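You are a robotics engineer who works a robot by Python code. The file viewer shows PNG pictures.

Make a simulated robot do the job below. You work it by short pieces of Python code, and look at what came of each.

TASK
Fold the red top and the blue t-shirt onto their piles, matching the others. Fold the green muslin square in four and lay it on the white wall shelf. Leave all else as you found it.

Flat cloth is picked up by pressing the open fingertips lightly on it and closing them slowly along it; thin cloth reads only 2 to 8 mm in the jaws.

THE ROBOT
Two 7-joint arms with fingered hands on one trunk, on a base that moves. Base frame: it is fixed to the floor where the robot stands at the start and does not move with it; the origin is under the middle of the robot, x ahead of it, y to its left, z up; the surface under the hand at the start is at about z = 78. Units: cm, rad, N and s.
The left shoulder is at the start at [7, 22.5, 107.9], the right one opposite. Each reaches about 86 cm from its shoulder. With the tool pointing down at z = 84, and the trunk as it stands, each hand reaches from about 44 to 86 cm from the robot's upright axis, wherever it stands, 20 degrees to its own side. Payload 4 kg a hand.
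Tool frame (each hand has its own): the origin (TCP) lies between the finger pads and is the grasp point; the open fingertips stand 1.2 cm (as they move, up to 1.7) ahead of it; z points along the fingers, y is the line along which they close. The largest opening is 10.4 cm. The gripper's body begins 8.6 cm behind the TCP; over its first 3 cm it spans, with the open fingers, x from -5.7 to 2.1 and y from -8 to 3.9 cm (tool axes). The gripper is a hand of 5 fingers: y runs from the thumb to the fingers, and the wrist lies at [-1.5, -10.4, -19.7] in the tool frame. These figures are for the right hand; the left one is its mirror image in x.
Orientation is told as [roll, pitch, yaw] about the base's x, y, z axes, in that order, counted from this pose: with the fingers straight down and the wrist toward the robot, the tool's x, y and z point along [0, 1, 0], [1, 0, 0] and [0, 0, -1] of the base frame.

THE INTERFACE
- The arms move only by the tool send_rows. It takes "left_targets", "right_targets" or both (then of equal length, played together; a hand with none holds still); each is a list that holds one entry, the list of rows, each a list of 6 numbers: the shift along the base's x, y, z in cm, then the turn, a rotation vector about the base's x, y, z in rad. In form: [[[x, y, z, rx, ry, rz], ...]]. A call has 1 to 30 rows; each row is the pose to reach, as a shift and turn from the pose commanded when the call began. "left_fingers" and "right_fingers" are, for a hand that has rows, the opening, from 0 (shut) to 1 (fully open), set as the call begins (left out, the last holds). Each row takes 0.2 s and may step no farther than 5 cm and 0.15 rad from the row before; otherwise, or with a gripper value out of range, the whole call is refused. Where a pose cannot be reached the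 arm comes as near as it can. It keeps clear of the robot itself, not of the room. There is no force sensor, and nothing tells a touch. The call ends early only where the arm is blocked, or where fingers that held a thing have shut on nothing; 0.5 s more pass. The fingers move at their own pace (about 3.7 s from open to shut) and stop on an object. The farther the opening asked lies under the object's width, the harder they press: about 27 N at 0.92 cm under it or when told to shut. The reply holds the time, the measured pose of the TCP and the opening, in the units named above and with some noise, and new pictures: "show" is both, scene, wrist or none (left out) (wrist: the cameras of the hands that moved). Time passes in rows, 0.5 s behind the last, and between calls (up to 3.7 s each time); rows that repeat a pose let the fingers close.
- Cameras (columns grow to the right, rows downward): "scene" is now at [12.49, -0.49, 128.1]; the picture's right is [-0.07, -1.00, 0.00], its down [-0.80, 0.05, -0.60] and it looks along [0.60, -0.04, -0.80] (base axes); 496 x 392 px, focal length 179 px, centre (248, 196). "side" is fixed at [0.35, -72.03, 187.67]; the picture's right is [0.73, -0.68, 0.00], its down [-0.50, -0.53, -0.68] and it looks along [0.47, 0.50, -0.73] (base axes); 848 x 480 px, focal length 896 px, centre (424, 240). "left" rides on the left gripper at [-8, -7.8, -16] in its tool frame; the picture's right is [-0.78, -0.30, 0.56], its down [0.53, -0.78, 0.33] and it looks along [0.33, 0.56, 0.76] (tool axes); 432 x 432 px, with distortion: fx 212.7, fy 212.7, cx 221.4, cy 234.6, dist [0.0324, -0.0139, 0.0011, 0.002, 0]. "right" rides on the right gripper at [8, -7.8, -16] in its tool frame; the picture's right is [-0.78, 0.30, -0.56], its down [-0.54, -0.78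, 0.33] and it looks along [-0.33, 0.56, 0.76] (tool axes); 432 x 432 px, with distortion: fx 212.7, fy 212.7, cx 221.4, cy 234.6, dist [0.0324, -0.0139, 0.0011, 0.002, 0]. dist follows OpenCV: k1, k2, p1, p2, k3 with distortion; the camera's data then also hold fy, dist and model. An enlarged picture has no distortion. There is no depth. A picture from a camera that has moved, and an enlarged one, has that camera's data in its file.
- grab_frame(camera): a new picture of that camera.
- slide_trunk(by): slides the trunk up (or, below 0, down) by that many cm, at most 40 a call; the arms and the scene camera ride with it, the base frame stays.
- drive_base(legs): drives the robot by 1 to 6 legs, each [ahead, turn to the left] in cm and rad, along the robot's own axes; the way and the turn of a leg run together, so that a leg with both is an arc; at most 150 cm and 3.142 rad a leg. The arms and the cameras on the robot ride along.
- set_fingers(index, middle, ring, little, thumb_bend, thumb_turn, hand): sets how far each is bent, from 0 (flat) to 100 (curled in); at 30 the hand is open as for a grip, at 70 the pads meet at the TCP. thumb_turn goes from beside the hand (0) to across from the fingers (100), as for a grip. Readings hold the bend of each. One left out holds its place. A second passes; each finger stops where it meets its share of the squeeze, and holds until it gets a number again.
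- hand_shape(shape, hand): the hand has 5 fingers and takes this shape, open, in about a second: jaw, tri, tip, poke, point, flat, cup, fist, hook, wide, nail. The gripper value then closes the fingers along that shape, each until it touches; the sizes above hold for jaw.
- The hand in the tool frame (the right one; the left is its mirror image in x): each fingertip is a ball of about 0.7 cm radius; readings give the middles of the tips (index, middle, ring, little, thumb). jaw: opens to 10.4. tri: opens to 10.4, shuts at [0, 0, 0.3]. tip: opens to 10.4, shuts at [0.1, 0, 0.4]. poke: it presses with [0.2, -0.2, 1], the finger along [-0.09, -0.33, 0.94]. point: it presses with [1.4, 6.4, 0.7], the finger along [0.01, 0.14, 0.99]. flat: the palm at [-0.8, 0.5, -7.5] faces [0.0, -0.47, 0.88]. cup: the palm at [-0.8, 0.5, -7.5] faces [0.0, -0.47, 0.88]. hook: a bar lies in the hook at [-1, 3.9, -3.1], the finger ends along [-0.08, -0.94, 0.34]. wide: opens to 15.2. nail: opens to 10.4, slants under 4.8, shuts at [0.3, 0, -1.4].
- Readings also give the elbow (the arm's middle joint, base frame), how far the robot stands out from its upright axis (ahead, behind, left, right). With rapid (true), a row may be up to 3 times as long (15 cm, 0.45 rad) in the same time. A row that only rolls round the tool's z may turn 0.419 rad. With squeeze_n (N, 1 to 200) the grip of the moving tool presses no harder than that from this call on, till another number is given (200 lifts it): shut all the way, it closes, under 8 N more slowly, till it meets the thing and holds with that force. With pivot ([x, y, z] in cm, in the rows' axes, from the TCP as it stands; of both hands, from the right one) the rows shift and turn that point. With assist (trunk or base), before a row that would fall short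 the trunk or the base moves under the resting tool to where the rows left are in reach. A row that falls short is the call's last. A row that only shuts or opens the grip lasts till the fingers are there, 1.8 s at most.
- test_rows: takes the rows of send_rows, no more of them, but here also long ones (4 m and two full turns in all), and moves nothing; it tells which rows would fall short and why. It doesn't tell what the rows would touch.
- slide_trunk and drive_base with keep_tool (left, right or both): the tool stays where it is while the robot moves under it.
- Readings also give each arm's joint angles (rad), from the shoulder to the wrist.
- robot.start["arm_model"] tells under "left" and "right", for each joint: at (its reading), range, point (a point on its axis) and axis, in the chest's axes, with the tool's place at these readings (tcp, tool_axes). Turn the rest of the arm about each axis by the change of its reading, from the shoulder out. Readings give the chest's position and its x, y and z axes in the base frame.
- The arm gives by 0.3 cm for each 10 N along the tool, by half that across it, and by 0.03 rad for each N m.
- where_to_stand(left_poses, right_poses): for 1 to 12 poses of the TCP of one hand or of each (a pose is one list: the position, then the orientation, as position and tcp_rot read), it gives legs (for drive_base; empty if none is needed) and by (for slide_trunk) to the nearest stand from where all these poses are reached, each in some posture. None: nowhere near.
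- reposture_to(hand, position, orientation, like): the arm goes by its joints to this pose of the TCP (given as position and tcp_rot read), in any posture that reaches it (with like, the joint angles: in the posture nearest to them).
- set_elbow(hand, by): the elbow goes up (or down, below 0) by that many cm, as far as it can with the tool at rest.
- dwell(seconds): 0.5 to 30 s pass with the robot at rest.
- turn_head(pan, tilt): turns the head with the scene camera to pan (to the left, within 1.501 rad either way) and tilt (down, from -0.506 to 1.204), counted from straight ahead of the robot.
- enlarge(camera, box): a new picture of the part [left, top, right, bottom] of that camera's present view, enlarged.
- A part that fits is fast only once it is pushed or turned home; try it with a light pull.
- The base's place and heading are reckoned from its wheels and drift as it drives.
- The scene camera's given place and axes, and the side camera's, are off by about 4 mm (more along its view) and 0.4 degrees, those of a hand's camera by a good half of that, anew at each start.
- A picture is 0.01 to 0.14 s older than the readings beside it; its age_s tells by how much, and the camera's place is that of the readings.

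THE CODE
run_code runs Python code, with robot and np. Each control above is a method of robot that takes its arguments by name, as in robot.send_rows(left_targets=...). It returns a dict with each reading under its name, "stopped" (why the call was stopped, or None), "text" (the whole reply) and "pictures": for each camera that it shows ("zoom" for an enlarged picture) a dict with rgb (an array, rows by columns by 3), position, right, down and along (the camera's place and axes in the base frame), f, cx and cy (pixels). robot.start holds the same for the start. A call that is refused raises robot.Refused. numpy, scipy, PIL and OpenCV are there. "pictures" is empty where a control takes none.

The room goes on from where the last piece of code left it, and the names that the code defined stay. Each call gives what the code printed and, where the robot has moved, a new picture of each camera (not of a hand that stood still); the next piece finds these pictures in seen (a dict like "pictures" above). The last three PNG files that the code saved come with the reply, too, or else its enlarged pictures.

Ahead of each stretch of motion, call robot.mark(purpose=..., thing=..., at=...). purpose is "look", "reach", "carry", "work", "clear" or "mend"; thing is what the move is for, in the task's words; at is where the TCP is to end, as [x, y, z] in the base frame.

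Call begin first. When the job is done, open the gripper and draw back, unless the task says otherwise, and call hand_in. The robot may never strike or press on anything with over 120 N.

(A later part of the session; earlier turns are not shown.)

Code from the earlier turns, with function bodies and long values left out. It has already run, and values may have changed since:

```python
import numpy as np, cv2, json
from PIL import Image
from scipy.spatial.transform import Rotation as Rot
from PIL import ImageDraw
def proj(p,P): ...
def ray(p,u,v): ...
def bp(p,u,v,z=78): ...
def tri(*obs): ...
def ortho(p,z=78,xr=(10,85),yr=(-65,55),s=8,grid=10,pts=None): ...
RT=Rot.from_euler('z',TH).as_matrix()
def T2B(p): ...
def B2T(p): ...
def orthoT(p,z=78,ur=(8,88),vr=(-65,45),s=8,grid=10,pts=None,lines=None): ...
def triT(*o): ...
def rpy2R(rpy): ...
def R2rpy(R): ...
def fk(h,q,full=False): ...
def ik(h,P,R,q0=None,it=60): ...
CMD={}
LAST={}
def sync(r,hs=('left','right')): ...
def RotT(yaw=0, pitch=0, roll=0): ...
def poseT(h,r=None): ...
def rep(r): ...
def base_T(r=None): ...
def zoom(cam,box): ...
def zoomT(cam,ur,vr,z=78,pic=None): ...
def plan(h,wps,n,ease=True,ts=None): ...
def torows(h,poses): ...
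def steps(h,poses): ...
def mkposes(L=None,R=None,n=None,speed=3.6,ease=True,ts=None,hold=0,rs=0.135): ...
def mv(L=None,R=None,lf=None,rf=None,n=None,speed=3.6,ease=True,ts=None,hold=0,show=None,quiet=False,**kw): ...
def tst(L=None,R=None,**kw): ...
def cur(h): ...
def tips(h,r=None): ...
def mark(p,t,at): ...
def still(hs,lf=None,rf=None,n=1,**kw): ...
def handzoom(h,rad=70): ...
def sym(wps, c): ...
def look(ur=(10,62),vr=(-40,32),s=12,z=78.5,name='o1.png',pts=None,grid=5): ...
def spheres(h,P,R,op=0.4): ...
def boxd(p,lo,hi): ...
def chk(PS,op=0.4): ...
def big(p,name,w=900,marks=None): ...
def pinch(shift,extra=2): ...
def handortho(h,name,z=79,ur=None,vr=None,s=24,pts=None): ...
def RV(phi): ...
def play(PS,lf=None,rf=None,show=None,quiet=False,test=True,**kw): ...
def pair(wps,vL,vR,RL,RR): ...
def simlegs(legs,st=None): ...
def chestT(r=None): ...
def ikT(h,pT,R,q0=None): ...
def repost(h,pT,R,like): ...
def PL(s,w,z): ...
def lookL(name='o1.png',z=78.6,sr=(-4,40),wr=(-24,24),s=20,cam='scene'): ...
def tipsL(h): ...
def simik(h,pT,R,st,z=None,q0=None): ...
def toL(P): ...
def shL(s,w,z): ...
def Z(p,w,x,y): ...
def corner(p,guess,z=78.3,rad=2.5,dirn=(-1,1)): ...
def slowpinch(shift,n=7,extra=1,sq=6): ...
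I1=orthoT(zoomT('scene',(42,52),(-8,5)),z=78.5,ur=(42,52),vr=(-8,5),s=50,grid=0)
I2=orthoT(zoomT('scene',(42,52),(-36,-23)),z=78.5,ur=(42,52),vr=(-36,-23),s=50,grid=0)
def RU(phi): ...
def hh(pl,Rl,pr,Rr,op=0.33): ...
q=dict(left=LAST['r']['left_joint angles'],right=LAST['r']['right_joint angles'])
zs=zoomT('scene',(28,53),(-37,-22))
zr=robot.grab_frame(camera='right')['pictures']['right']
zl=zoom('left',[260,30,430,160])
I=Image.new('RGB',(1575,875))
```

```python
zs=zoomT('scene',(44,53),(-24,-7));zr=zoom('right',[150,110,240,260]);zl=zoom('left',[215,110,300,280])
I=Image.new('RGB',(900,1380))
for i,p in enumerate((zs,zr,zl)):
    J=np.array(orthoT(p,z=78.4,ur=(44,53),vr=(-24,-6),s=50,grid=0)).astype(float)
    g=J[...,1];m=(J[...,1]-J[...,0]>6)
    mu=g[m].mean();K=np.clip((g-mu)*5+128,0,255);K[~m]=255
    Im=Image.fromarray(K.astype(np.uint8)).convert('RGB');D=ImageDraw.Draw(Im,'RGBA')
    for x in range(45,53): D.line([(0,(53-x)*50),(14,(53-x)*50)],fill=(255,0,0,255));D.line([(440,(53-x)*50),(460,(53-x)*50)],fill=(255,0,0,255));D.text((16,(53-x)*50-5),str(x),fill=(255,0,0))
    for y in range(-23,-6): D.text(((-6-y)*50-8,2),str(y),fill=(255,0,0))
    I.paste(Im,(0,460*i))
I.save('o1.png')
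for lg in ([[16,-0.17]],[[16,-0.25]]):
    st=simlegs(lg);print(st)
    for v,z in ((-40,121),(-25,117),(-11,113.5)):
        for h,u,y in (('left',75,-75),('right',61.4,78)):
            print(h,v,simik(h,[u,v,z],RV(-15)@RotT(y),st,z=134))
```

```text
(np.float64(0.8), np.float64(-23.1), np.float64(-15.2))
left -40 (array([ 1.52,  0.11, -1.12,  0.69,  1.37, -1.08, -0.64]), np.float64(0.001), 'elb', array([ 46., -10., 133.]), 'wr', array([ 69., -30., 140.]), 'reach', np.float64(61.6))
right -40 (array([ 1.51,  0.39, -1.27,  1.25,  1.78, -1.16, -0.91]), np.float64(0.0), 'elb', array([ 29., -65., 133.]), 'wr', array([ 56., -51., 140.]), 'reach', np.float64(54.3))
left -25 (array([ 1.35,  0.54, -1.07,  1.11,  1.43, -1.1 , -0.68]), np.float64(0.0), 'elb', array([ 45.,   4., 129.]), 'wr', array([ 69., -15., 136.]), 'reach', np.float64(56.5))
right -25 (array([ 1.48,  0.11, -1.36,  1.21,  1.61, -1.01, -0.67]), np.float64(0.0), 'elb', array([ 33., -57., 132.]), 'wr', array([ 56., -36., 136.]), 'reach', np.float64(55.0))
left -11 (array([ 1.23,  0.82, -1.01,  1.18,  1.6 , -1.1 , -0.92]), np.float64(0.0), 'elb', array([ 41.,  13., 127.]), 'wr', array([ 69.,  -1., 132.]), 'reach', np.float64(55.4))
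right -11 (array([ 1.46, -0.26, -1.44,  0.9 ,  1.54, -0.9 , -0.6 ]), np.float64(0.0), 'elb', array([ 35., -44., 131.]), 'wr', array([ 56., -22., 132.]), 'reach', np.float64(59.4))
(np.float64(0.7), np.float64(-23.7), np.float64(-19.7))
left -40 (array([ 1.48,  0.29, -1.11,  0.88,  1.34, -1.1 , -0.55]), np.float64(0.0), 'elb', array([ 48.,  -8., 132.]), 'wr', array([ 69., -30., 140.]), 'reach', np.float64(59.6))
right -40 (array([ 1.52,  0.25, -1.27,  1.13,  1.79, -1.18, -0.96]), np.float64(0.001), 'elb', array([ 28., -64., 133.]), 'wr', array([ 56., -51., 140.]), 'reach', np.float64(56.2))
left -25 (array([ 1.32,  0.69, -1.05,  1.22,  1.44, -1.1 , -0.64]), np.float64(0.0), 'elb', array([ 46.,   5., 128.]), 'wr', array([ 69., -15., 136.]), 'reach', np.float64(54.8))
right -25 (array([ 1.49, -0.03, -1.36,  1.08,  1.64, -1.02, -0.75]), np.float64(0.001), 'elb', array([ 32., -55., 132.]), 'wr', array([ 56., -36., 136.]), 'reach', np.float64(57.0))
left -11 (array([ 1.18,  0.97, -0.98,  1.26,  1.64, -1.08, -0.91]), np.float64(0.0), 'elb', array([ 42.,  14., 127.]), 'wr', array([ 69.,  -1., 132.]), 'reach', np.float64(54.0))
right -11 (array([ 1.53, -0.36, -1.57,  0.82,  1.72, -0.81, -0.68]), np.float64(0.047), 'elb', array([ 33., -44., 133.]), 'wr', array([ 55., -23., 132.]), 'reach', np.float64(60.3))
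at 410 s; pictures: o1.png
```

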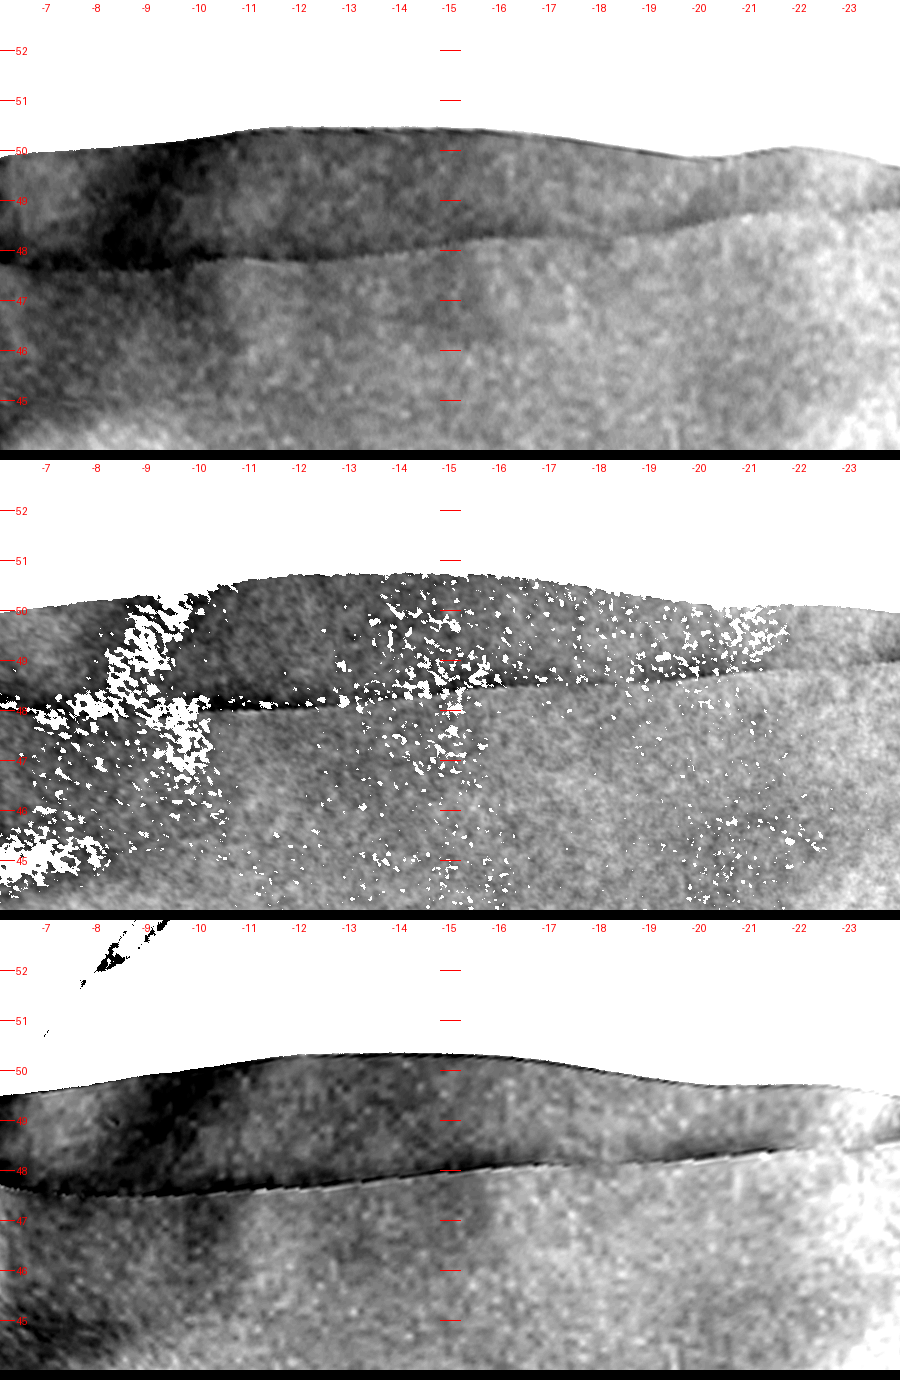

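```python
Lg=RotT(-77,0.3,-1.5);Rg=RotT(80,0.3)
L=[([47.2,-13.6,82],Lg),([47.2,-15.1,78.85],Lg)]
R=[([36.5,-23,85],RotT(68)),([33.9,-17.0,82],Rg),([33.9,-15.9,78.85],Rg)]
PS={'left':plan('left',L,10,True,np.array([7.3,10])),'right':plan('right',R,10,True,np.array([4.3,7.3,10]))}
print(steps('left',PS['left']),steps('right',PS['right']));chk(PS,0.33)
```

```text
(np.float64(2.3432101717637472), 0.06280850174521231) (np.float64(3.3677416988840703), 0.08215871000643525)
clear: hands 3.0 shelf 7.1 table(body) 2.7 wall 29.6
at 410 s; pictures: none, as the robot has not moved
```

```python
mark('reach','green muslin square, middle line',[47.2,-15.1,78.85])
r=play(PS)
print(tips('left'),tips('right'))
big(handzoom('left',80),'o1.png',800);big(handzoom('right',80),'o2.png',800)
big(zoom('side',[230,260,430,430]),'o3.png',900)
```

```text
t 412.0 stopped: None
  left [ 47.01 -15.16  79.26] [-76.8   0.5  -1.4] err [-0.19 -0.06  0.41] w 3.36 elb [ 22.  14. 100.]
  right [ 33.72 -15.91  79.28] [79.8  0.2 -0.1] err [-0.18 -0.01  0.43] w 3.54 elb [ 19. -54. 102.]
[[ 46.95 -17.5   78.87]
 [ 48.55 -17.25  78.85]
 [ 50.23 -16.99  79.21]
 [ 51.8  -16.68  80.4 ]
 [ 46.5  -12.57  78.99]] [[ 33.56 -13.46  78.92]
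 [ 35.18 -13.81  78.91]
 [ 36.95 -13.96  79.31]
 [ 38.41 -14.02  80.53]
 [ 33.35 -18.42  78.98]]
at 412 s; pictures: scene, right, left, side, o1.png, o2.png, o3.png
```

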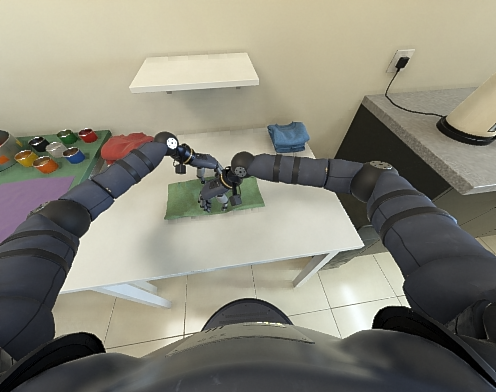

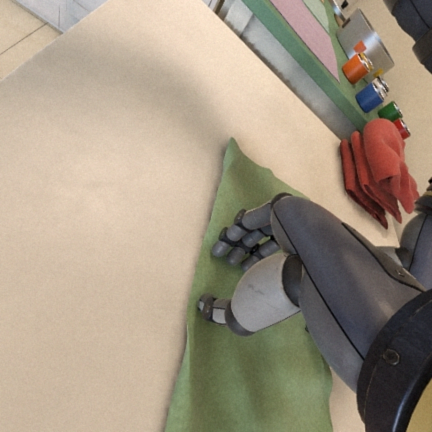

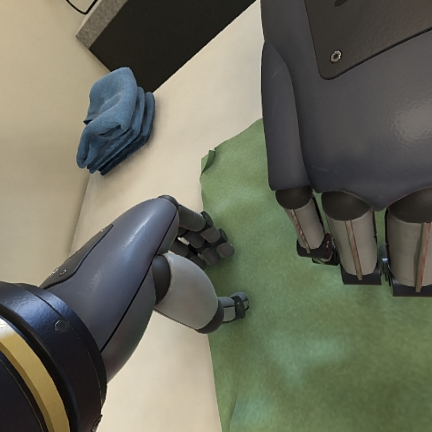

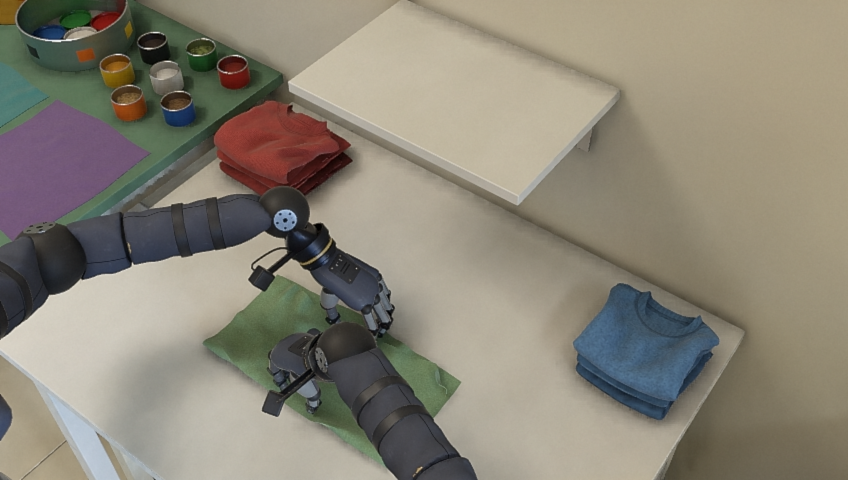

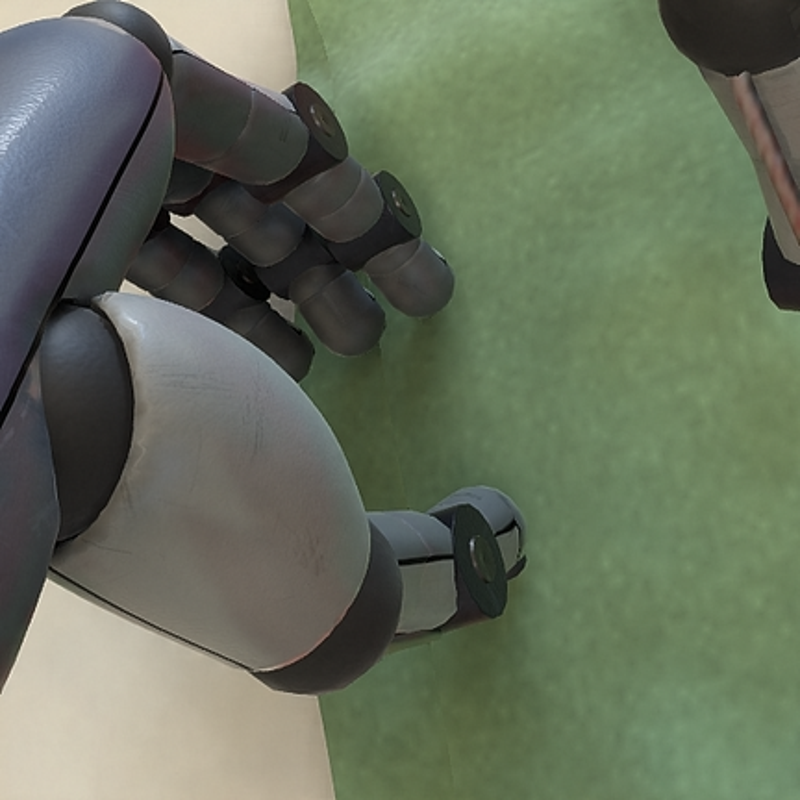

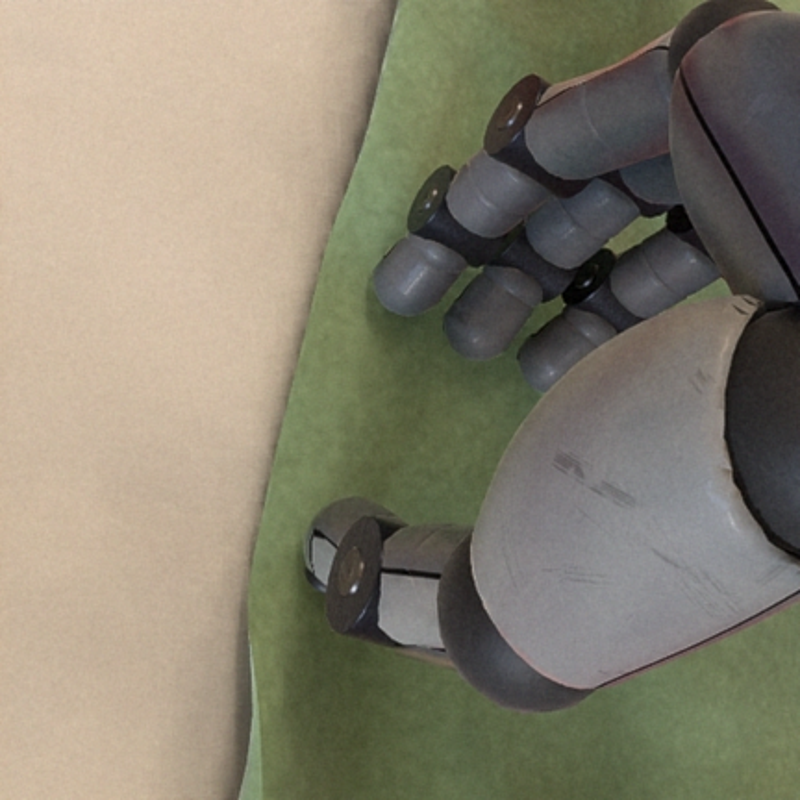

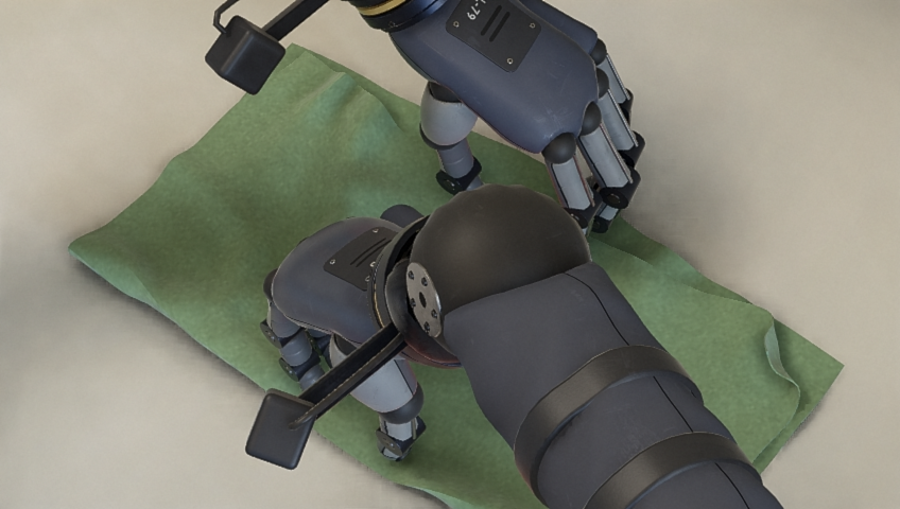

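```python
r=mv([(cur('left')+[-0.1,0.7,-0.05],RotT(-77,0.8,-1.5))],[(cur('right')+[0.1,0.7,0],None)],lf=0.16,rf=0.16,n=4,ease=False,squeeze_n=7.5)
print(tips('left'),tips('right'))
big(handzoom('left',80),'o1.png',800);big(handzoom('right',80),'o2.png',800)
big(zoom('side',[230,260,470,450]),'o3.png',900)
```

```text
t 413.5 stopped: None
  left [ 46.98 -14.45  79.14] [-76.8   1.1  -1.4] err [-0.12 -0.05  0.34] w 1.84 elb [ 21.  15. 100.]
  right [ 33.88 -15.12  79.2 ] [79.9  0.4 -0.1] err [-0.12  0.08  0.35] w 1.89 elb [ 20. -53. 102.]
[[ 46.6  -15.62  78.85]
 [ 48.34 -15.57  78.94]
 [ 49.86 -14.88  79.04]
 [ 51.57 -14.71  80.26]
 [ 46.66 -13.58  79.01]] [[ 33.52 -13.72  78.87]
 [ 35.19 -13.96  78.98]
 [ 36.94 -14.55  79.22]
 [ 38.32 -14.53  80.43]
 [ 33.75 -16.19  79.09]]
at 414 s; pictures: scene, right, left, side, o1.png, o2.png, o3.png
```

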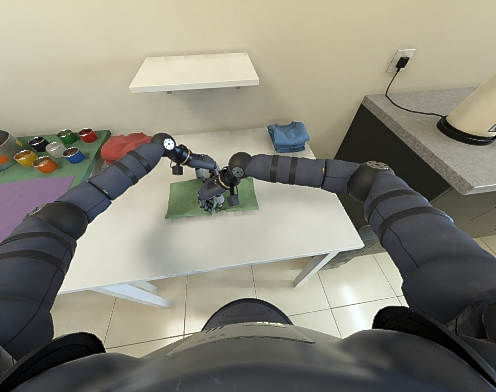

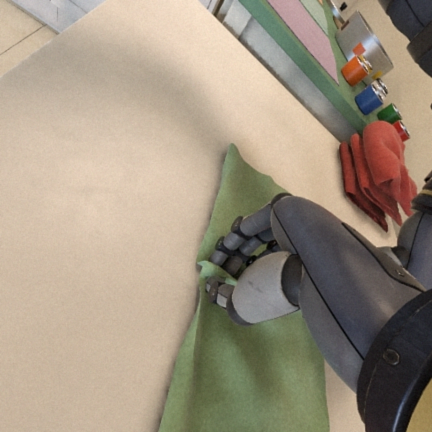

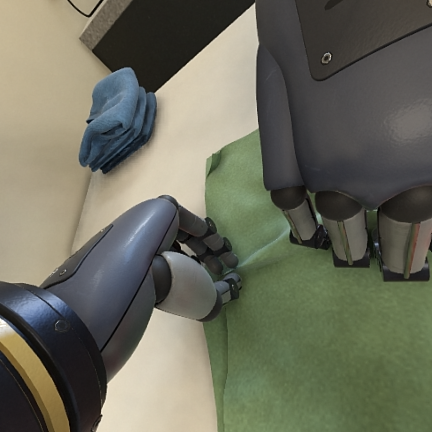

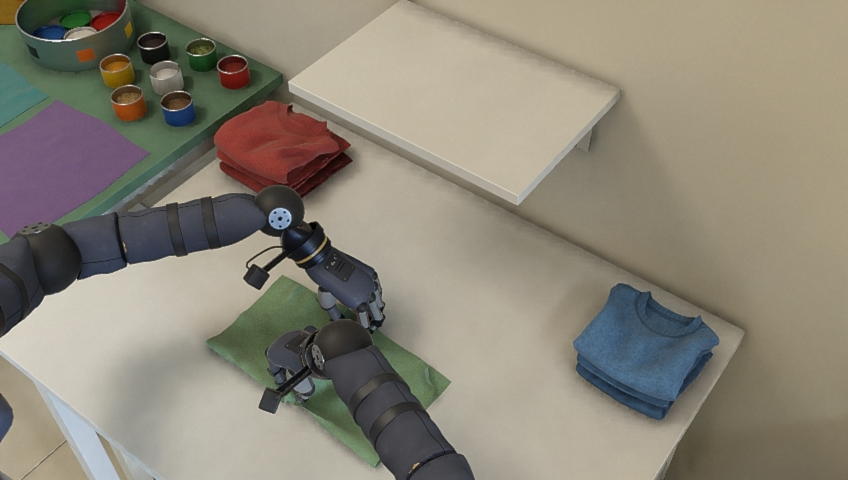

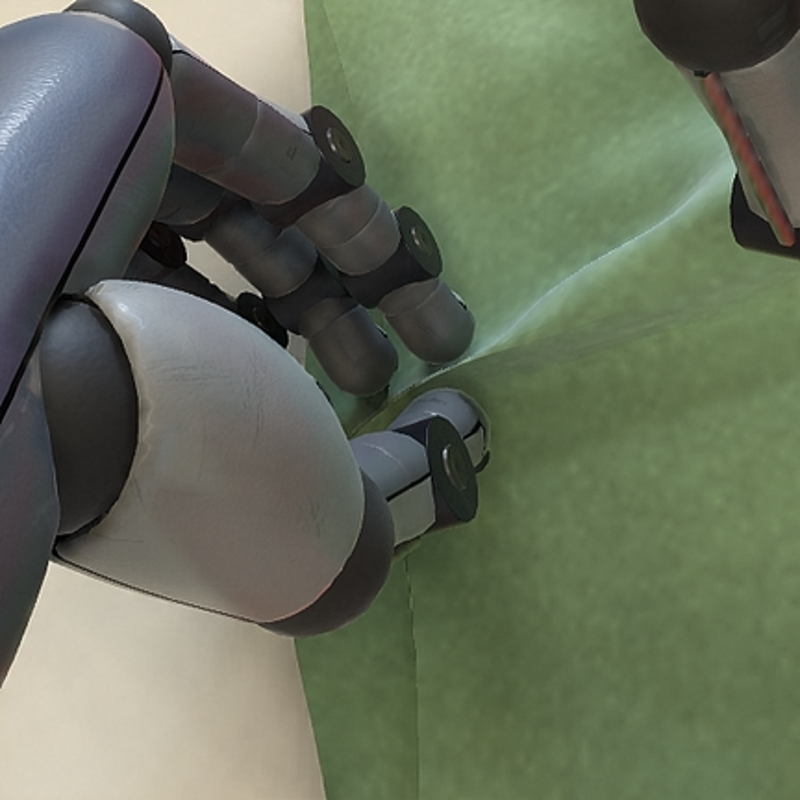

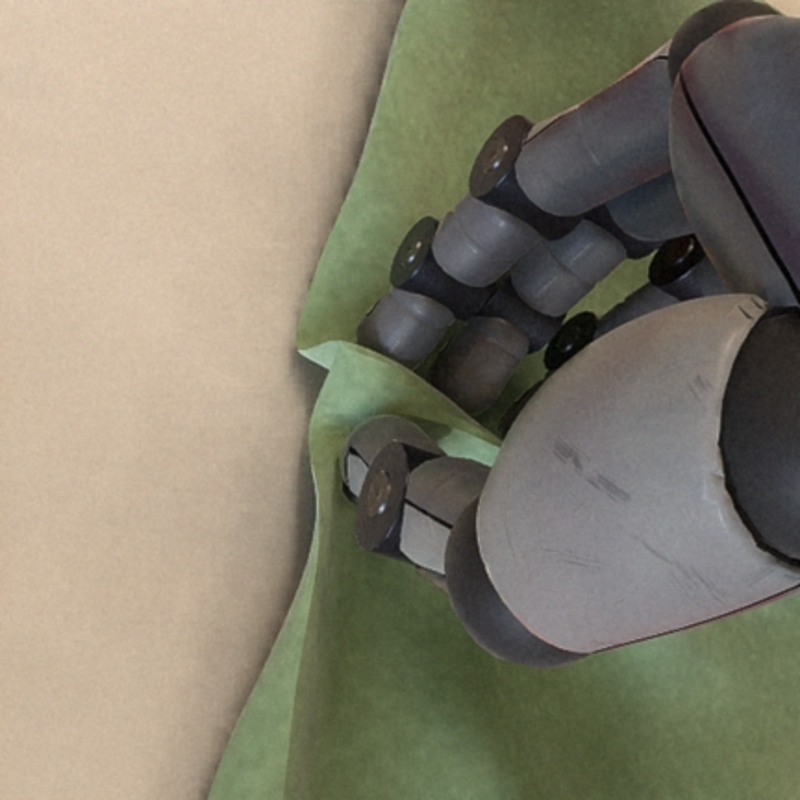

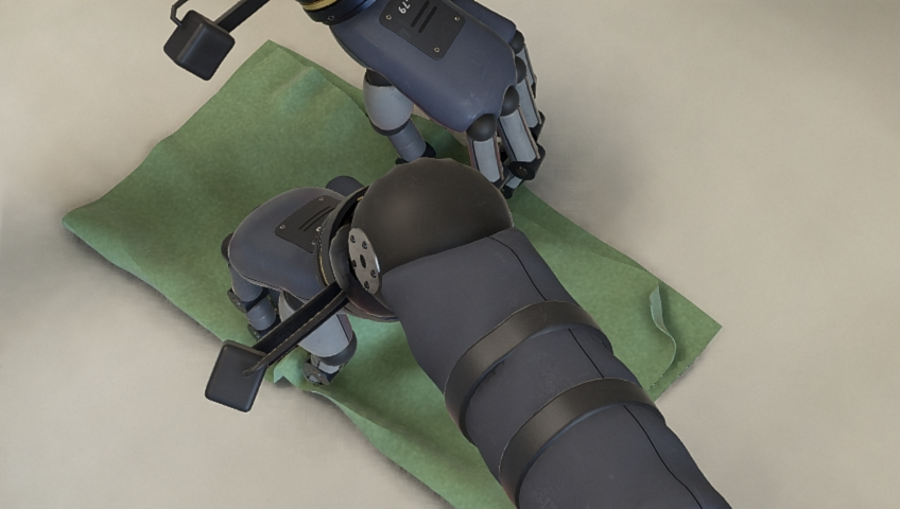

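```python
r=slowpinch({'left':[0,0.1,0.1],'right':[0,0.1,0.1]},n=3,extra=1,sq=7.5)
print(r['left_fingertips'],r['right_fingertips'])
mark('work','green muslin square: second fold',[44,-18,99])
r=mv([(cur('left')+[0,0,4.5],RotT(-80,0,0))],[(cur('right')+[0,0.2,4.5],RotT(82,0))],speed=1.6)
big(handzoom('left',110),'o1.png',800);big(handzoom('right',110),'o2.png',800)
big(zoom('side',[200,240,470,460]),'o3.png',1000)
```

```text
t 415.2 stopped: None
  left [ 46.95 -14.44  79.21] [-76.9   1.1  -1.4] err [-0.15 -0.14  0.31] w 1.24 elb [ 21.  15. 100.]
  right [ 33.86 -15.09  79.22] [79.8  0.4 -0.1] err [-0.14  0.01  0.27] w 1.22 elb [ 20. -53. 102.]
[[-0.56, 0.81, 0.24], [1.1, 1.1, 0.24], [2.77, 0.69, -0.04], [4.35, 0.96, -1.2], [-0.12, -0.82, 0.02]] [[0.59, 1.09, 0.3], [-1.13, 1.14, 0.29], [-2.78, 0.83, 0.06], [-4.17, 0.97, -1.23], [-0.07, -0.98, 0.07]]
t 417.0 stopped: None
  left [ 46.99 -14.36  83.46] [-79.9  -0.    0. ] err [-0.11 -0.06  0.06] w 0.3 elb [ 22.  15. 102.]
  right [ 33.95 -14.91  83.43] [81.8  0.2 -0.2] err [-0.05 -0.01 -0.02] w 0.25 elb [ 20. -53. 104.]
at 417 s; pictures: scene, right, left, side, o1.png, o2.png, o3.png
```

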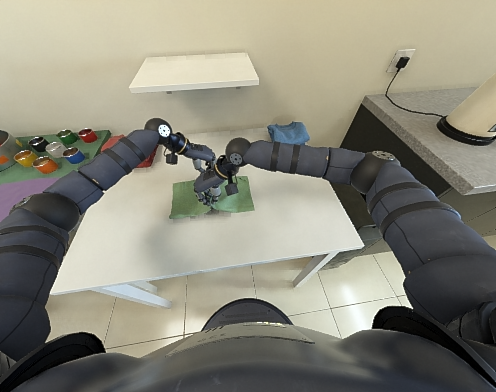

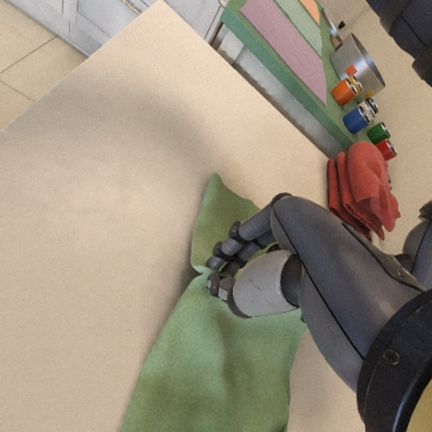

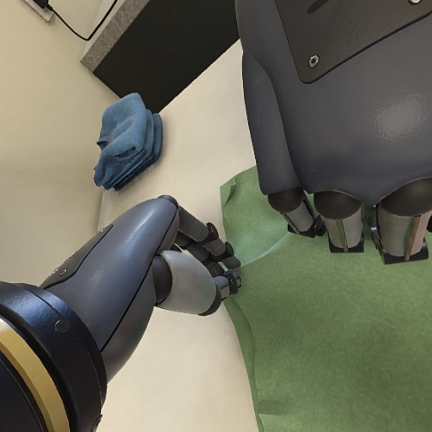

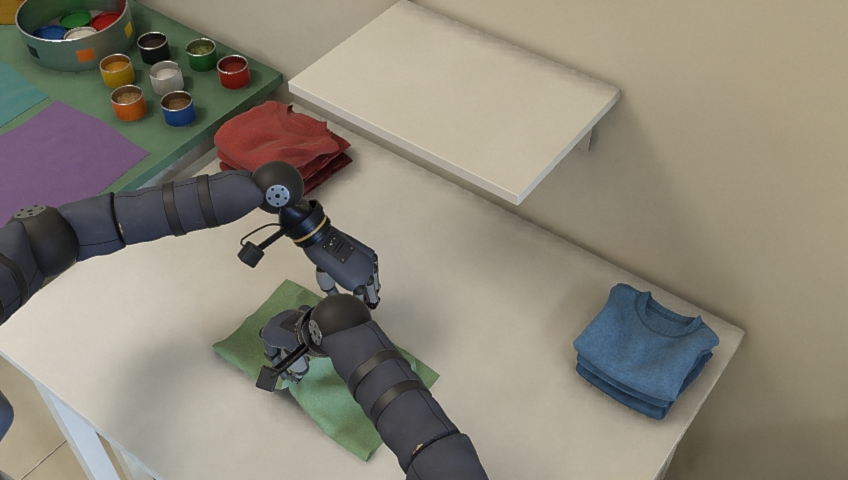

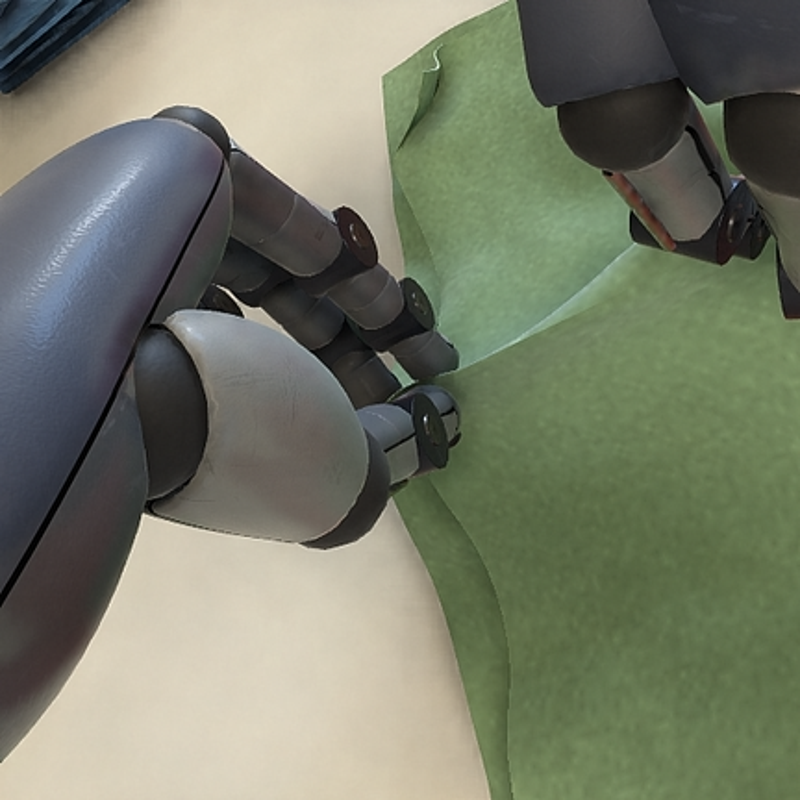

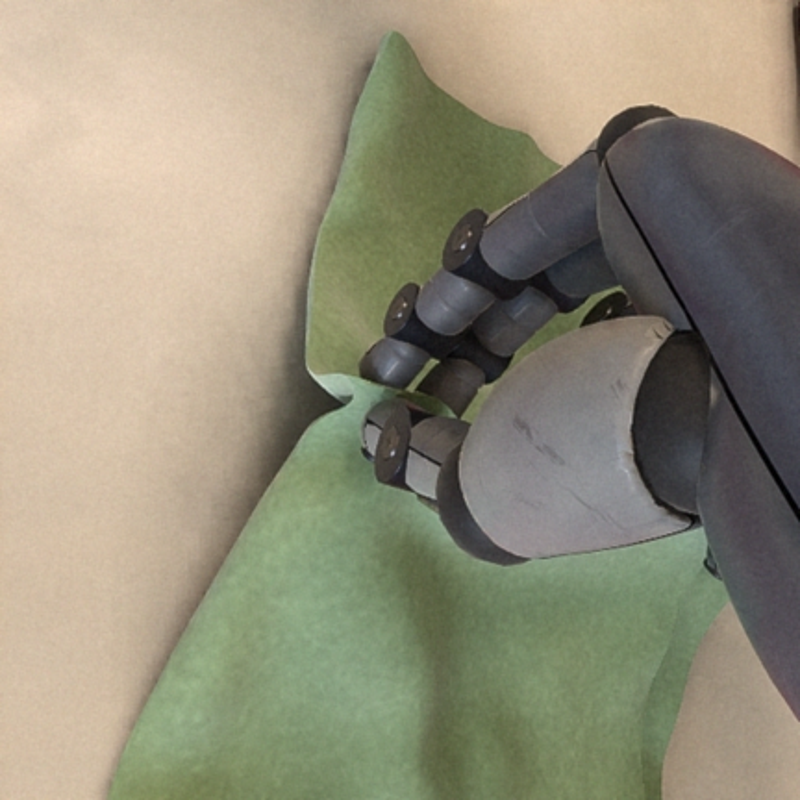

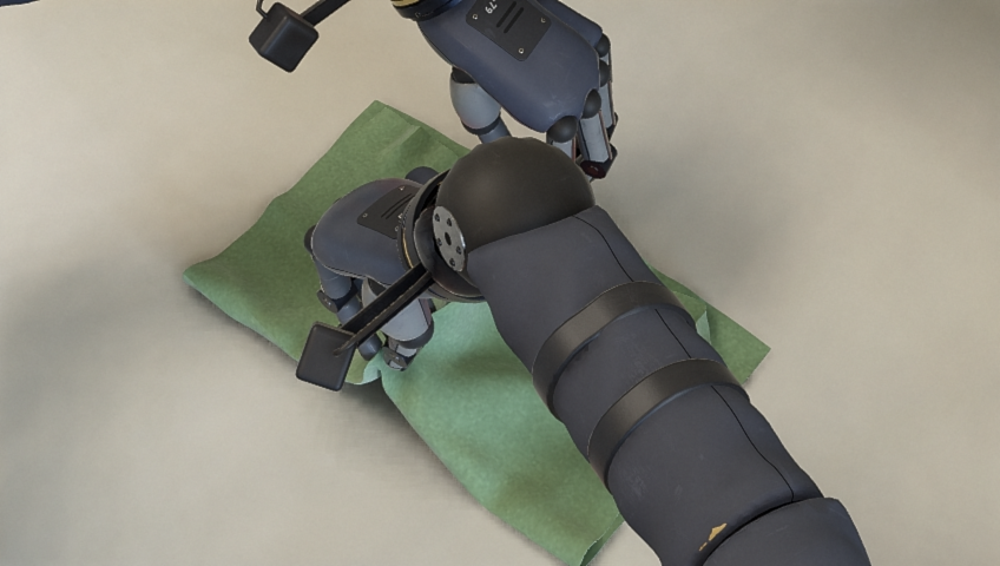

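```python
PS={h:[(CMD[h][0]+[0,0,dz],CMD[h][1]) for dz in range(0,23,2)] for h in ('left','right')};chk(PS,0)
mark('work','green muslin square: second fold',[47,-14.4,104.5])
r=robot.slide_trunk(by=21);sync(r);rep(r);print(base_T())
big(zoomT('scene',(28,54),(-30,0),z=92),'o1.png',900)
big(robot.grab_frame(camera='right')['pictures']['right'],'o2.png',900)
big(robot.grab_frame(camera='left')['pictures']['left'],'o3.png',900)
```

```text
clear: hands 2.8 shelf 4.3 table(body) 7.3 wall 30.3
t 420.4 stopped: None
  left [ 47.01 -14.3  104.31] [-79.9  -0.    0. ] err [-0.  0.  0.] w 0.23 elb [ 22.  15. 123.]
  right [ 33.97 -14.91 104.32] [81.9  0.2 -0.2] err [0. 0. 0.] w 0.25 elb [ 20. -53. 126.]
(array([-14.91, -20.25]), np.float64(-5.42), 133.82)
at 421 s; pictures: scene, right, left, side, o1.png, o2.png, o3.png
```

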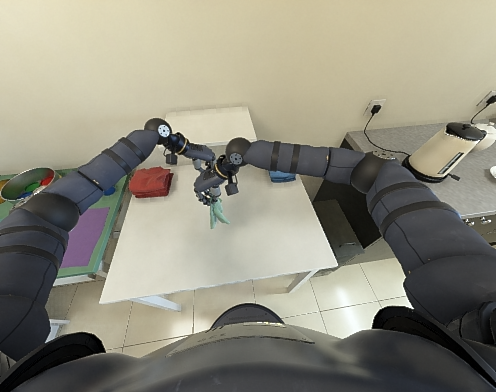

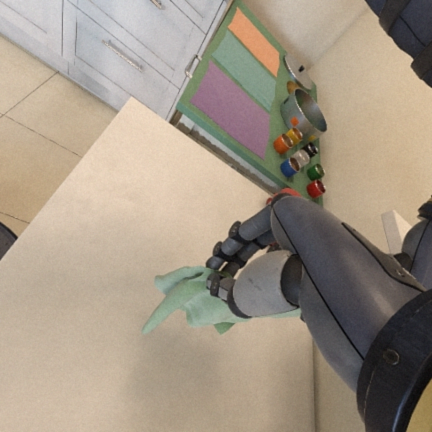

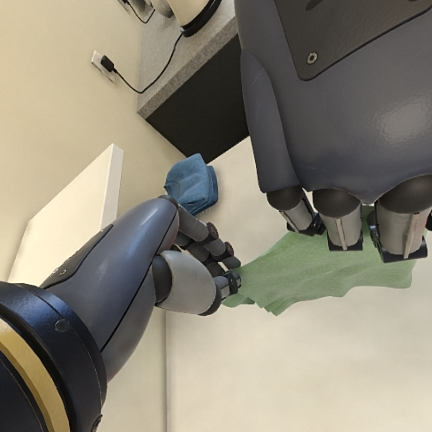

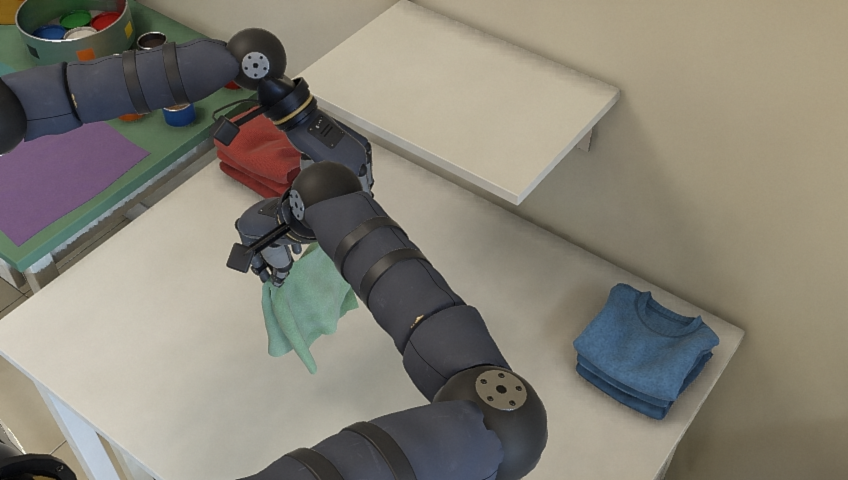

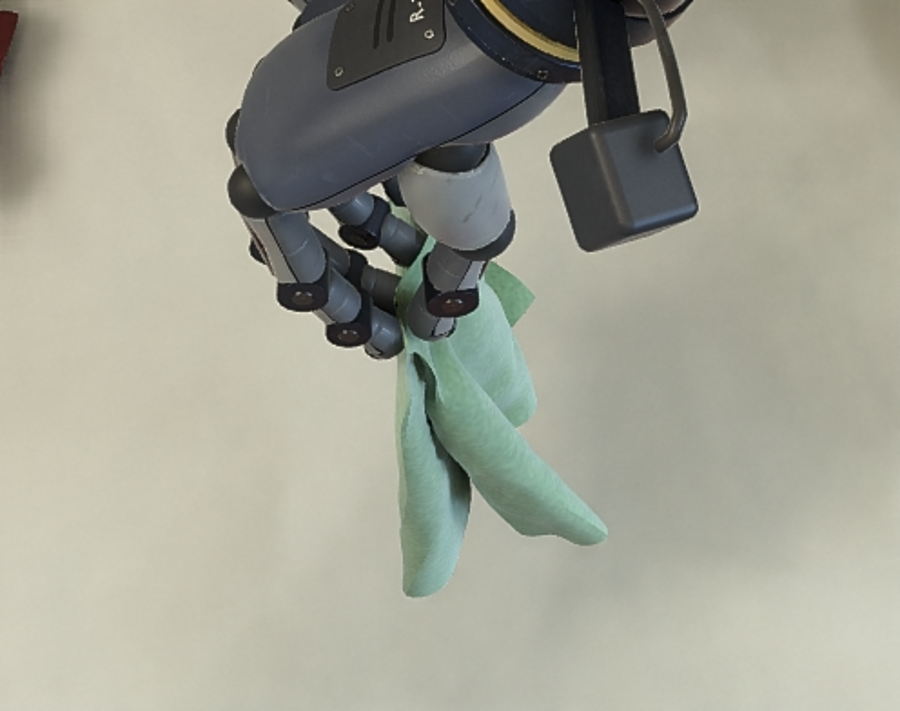

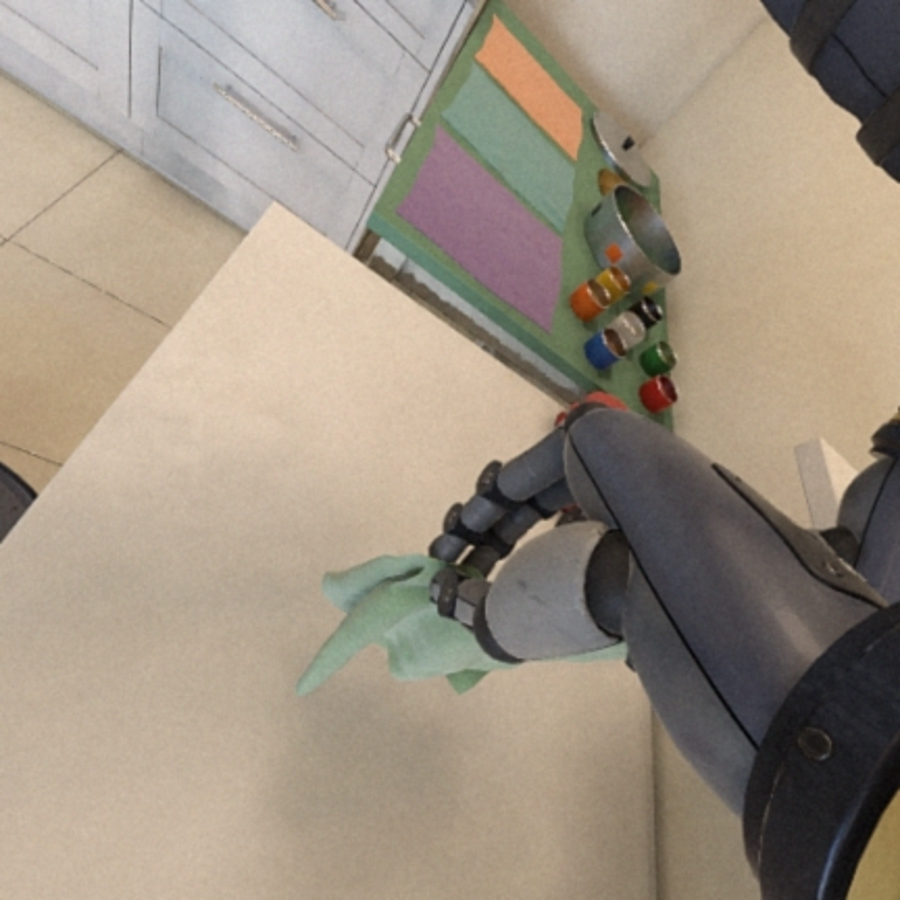

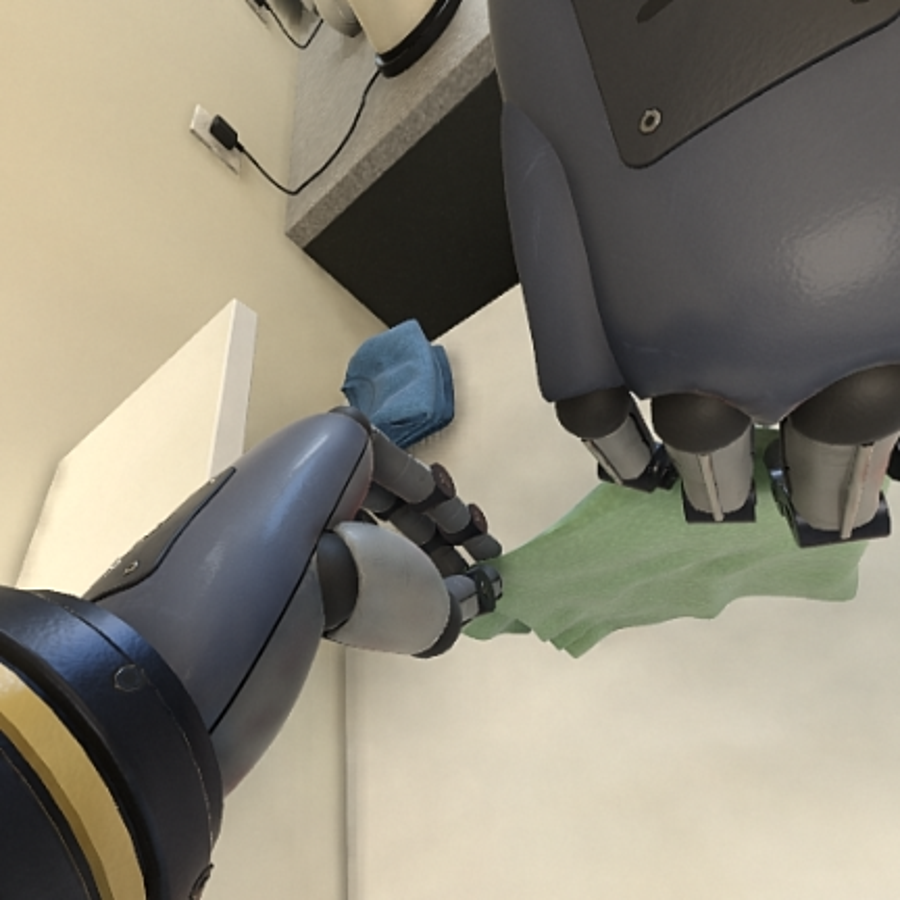

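```python
Rz=Rot.from_euler('z',9.8,degrees=True).as_matrix();dd=np.array([np.cos(np.radians(9.8)),np.sin(np.radians(9.8))]);nn=np.array([-dd[1],dd[0]])
F=np.array([45.5,-32.5]);N_=F-13.1*dd-0.2*nn
L=[([45.8,-22,113.5],Rot.from_euler('z',5,degrees=True).as_matrix()@RV(-7)@RotT(-80)),([*F,120],Rz@RV(-14)@RotT(-80))]
R=[([32.8,-23.5,113.5],Rot.from_euler('z',5,degrees=True).as_matrix()@RV(-7)@RotT(82)),([*N_,120],Rz@RV(-14)@RotT(82))]
PS=mkposes(L,R,speed=2.8,ts=np.array([1,2.]));chk(PS,0);tst(L,R)
lg=[[15.8,-0.17]];st=simlegs(lg);print(st)
for v,z in ((-41,119),(-25,116),(-12,113.3)):
    for h,u,y in (('left',74.6,-80),('right',61.5,82)):
        print(h,v,simik(h,[u,v,z],RV(-15)@RotT(y),st))
print(hh([74.6,-25,116],RV(-15)@RotT(-80),[61.5,-25.2,116],RV(-15)@RotT(82),0))
```

```text
clear: hands 1.0 shelf 4.7 table(body) 29.0 wall 30.6
9 rows: every row is in reach
(np.float64(0.6), np.float64(-23.1), np.float64(-15.2))
left -41 (array([ 1.52,  0.06, -1.14,  0.59,  1.44, -1.08, -0.79]), np.float64(0.0), 'elb', array([ 45., -11., 133.]), 'wr', array([ 69., -30., 138.]), 'reach', np.float64(62.4))
right -41 (array([ 1.5 ,  0.39, -1.31,  1.19,  1.84, -1.17, -1.04]), np.float64(0.0), 'elb', array([ 29., -65., 132.]), 'wr', array([ 56., -52., 138.]), 'reach', np.float64(55.2))
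left -25 (array([ 1.36,  0.53, -1.1 ,  1.07,  1.5 , -1.12, -0.8 ]), np.float64(0.0), 'elb', array([ 45.,   4., 129.]), 'wr', array([ 69., -14., 135.]), 'reach', np.float64(57.1))
right -25 (array([ 1.48,  0.09, -1.38,  1.15,  1.67, -1.02, -0.79]), np.float64(0.0), 'elb', array([ 33., -56., 131.]), 'wr', array([ 56., -36., 135.]), 'reach', np.float64(55.9))
left -12 (array([ 1.25,  0.79, -1.02,  1.15,  1.63, -1.14, -1.01]), np.float64(0.0), 'elb', array([ 42.,  12., 127.]), 'wr', array([ 69.,  -1., 132.]), 'reach', np.float64(56.0))
right -12 (array([ 1.45, -0.26, -1.41,  0.87,  1.58, -0.95, -0.73]), np.float64(0.002), 'elb', array([ 34., -44., 131.]), 'wr', array([ 56., -23., 132.]), 'reach', np.float64(59.8))
0.9
at 421 s; pictures: scene, side
```

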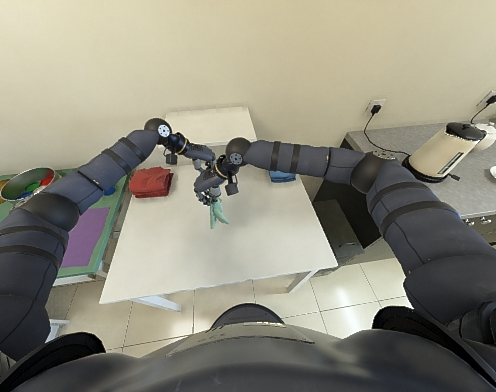

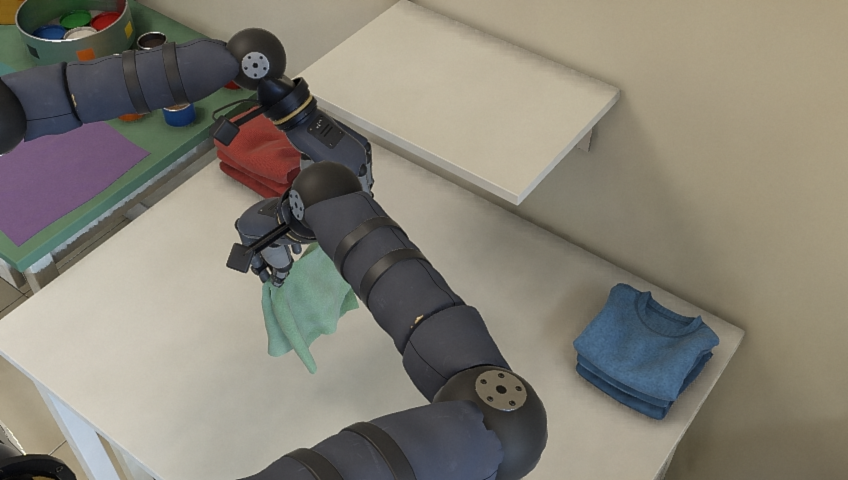

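```python
for pl,pr,ul,ur_ in ((-15,-22,0,0),(-15,-15,-8,0),(-15,-20,-8,3),(-15,-20,-12,0),(-15,-22,-10,4)):
    RLs=RU(ul)@RV(pl)@RotT(-80);RRs=RU(ur_)@RV(pr)@RotT(82)
    print((pl,pr,ul,ur_),hh([74.6,-25,116],RLs,[61.5,-25.2,116],RRs,0),hh([74.6,-25,116],RLs,[61.5,-25.2,116],RRs,0.25),
      [simik('left',[74.6,v,z],RLs,st)[1::6] for v,z in ((-41,119),(-12,113.3))],[simik('right',[61.5,v,z],RRs,st)[1::6] for v,z in ((-41,119),(-12,113.3))])
```

```text
(-15, -22, 0, 0) 1.3 1.3 [(np.float64(0.0), np.float64(62.4)), (np.float64(0.0), np.float64(56.0))] [(np.float64(0.001), np.float64(52.8)), (np.float64(0.001), np.float64(57.7))]
(-15, -15, -8, 0) 2.4 2.4 [(np.float64(0.002), np.float64(61.2)), (np.float64(0.001), np.float64(56.1))] [(np.float64(0.0), np.float64(55.2)), (np.float64(0.002), np.float64(59.8))]
(-15, -20, -8, 3) 2.6 2.6 [(np.float64(0.002), np.float64(61.2)), (np.float64(0.001), np.float64(56.1))] [(np.float64(0.001), np.float64(53.6)), (np.float64(0.001), np.float64(57.9))]
(-15, -20, -12, 0) 2.8 2.8 [(np.float64(0.001), np.float64(60.8)), (np.float64(0.001), np.float64(56.3))] [(np.float64(0.001), np.float64(53.5)), (np.float64(0.001), np.float64(58.3))]
(-15, -22, -10, 4) 2.9 2.9 [(np.float64(0.001), np.float64(61.0)), (np.float64(0.001), np.float64(56.2))] [(np.float64(0.001), np.float64(52.9)), (np.float64(0.001), np.float64(57.2))]
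at 421 s; pictures: none, as the robot has not moved
```

```python
RLs=RU(-12)@RV(-15)@RotT(-80);RRs=RU(-1)@RV(-19)@RotT(82)
R5=Rot.from_euler('z',5,degrees=True).as_matrix()
L=[([45.8,-22,113.5],R5@RU(-7)@RV(-7)@RotT(-80)),([*F,120],Rz@RLs)]
R=[([32.8,-23.5,113.5],R5@RV(-9)@RotT(82)),([*N_,120],Rz@RRs)]
PS=mkposes(L,R,speed=2.8,ts=np.array([1,2.]));chk(PS,0)
mark('carry','folded green muslin square',[74.6,-12,113.3])
r=play(PS)
r=robot.drive_base(legs=lg);sync(r);rep(r);print(base_T())
ps={c:robot.grab_frame(camera=c)['pictures'][c] for c in ('scene','side','left','right')}
sh=[[56.9,-34.4,111.2],[57,2.7,111.2],[82.5,-34.4,111.2],[82.5,2.7,111.2]]
big(ps['scene'],'o1.png',1488,marks=sh);big(ps['left'],'o2.png',1080,marks=sh);big(ps['right'],'o3.png',1080,marks=sh)
```

```text
clear: hands 2.7 shelf 4.7 table(body) 28.9 wall 30.6
t 424.3 stopped: None
  left [ 45.51 -32.57 120.1 ] [-70.5  14.3  12.6] err [ 0.01 -0.07  0.1 ] w 0.0 elb [ 26.   8. 127.]
  right [ 32.6  -34.99 120.12] [ 92.3   1.3 -18.8] err [-0.03 -0.06  0.12] w 0.23 elb [  9. -70. 132.]
t 426.3 stopped: None
  left [ 58.21 -45.71 120.06] [-80.6  14.6  12.8] err [0. 0. 0.] w 0.0 elb [ 46.  -3. 127.]
  right [ 45.05 -45.82 120.08] [ 82.2   1.3 -18.7] err [ 0. -0.  0.] w 0.23 elb [ 16. -76. 132.]
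(array([  0.95, -22.7 ]), np.float64(-15.27), 133.82)
at 427 s; pictures: scene, right, left, side, o1.png, o2.png, o3.png
```

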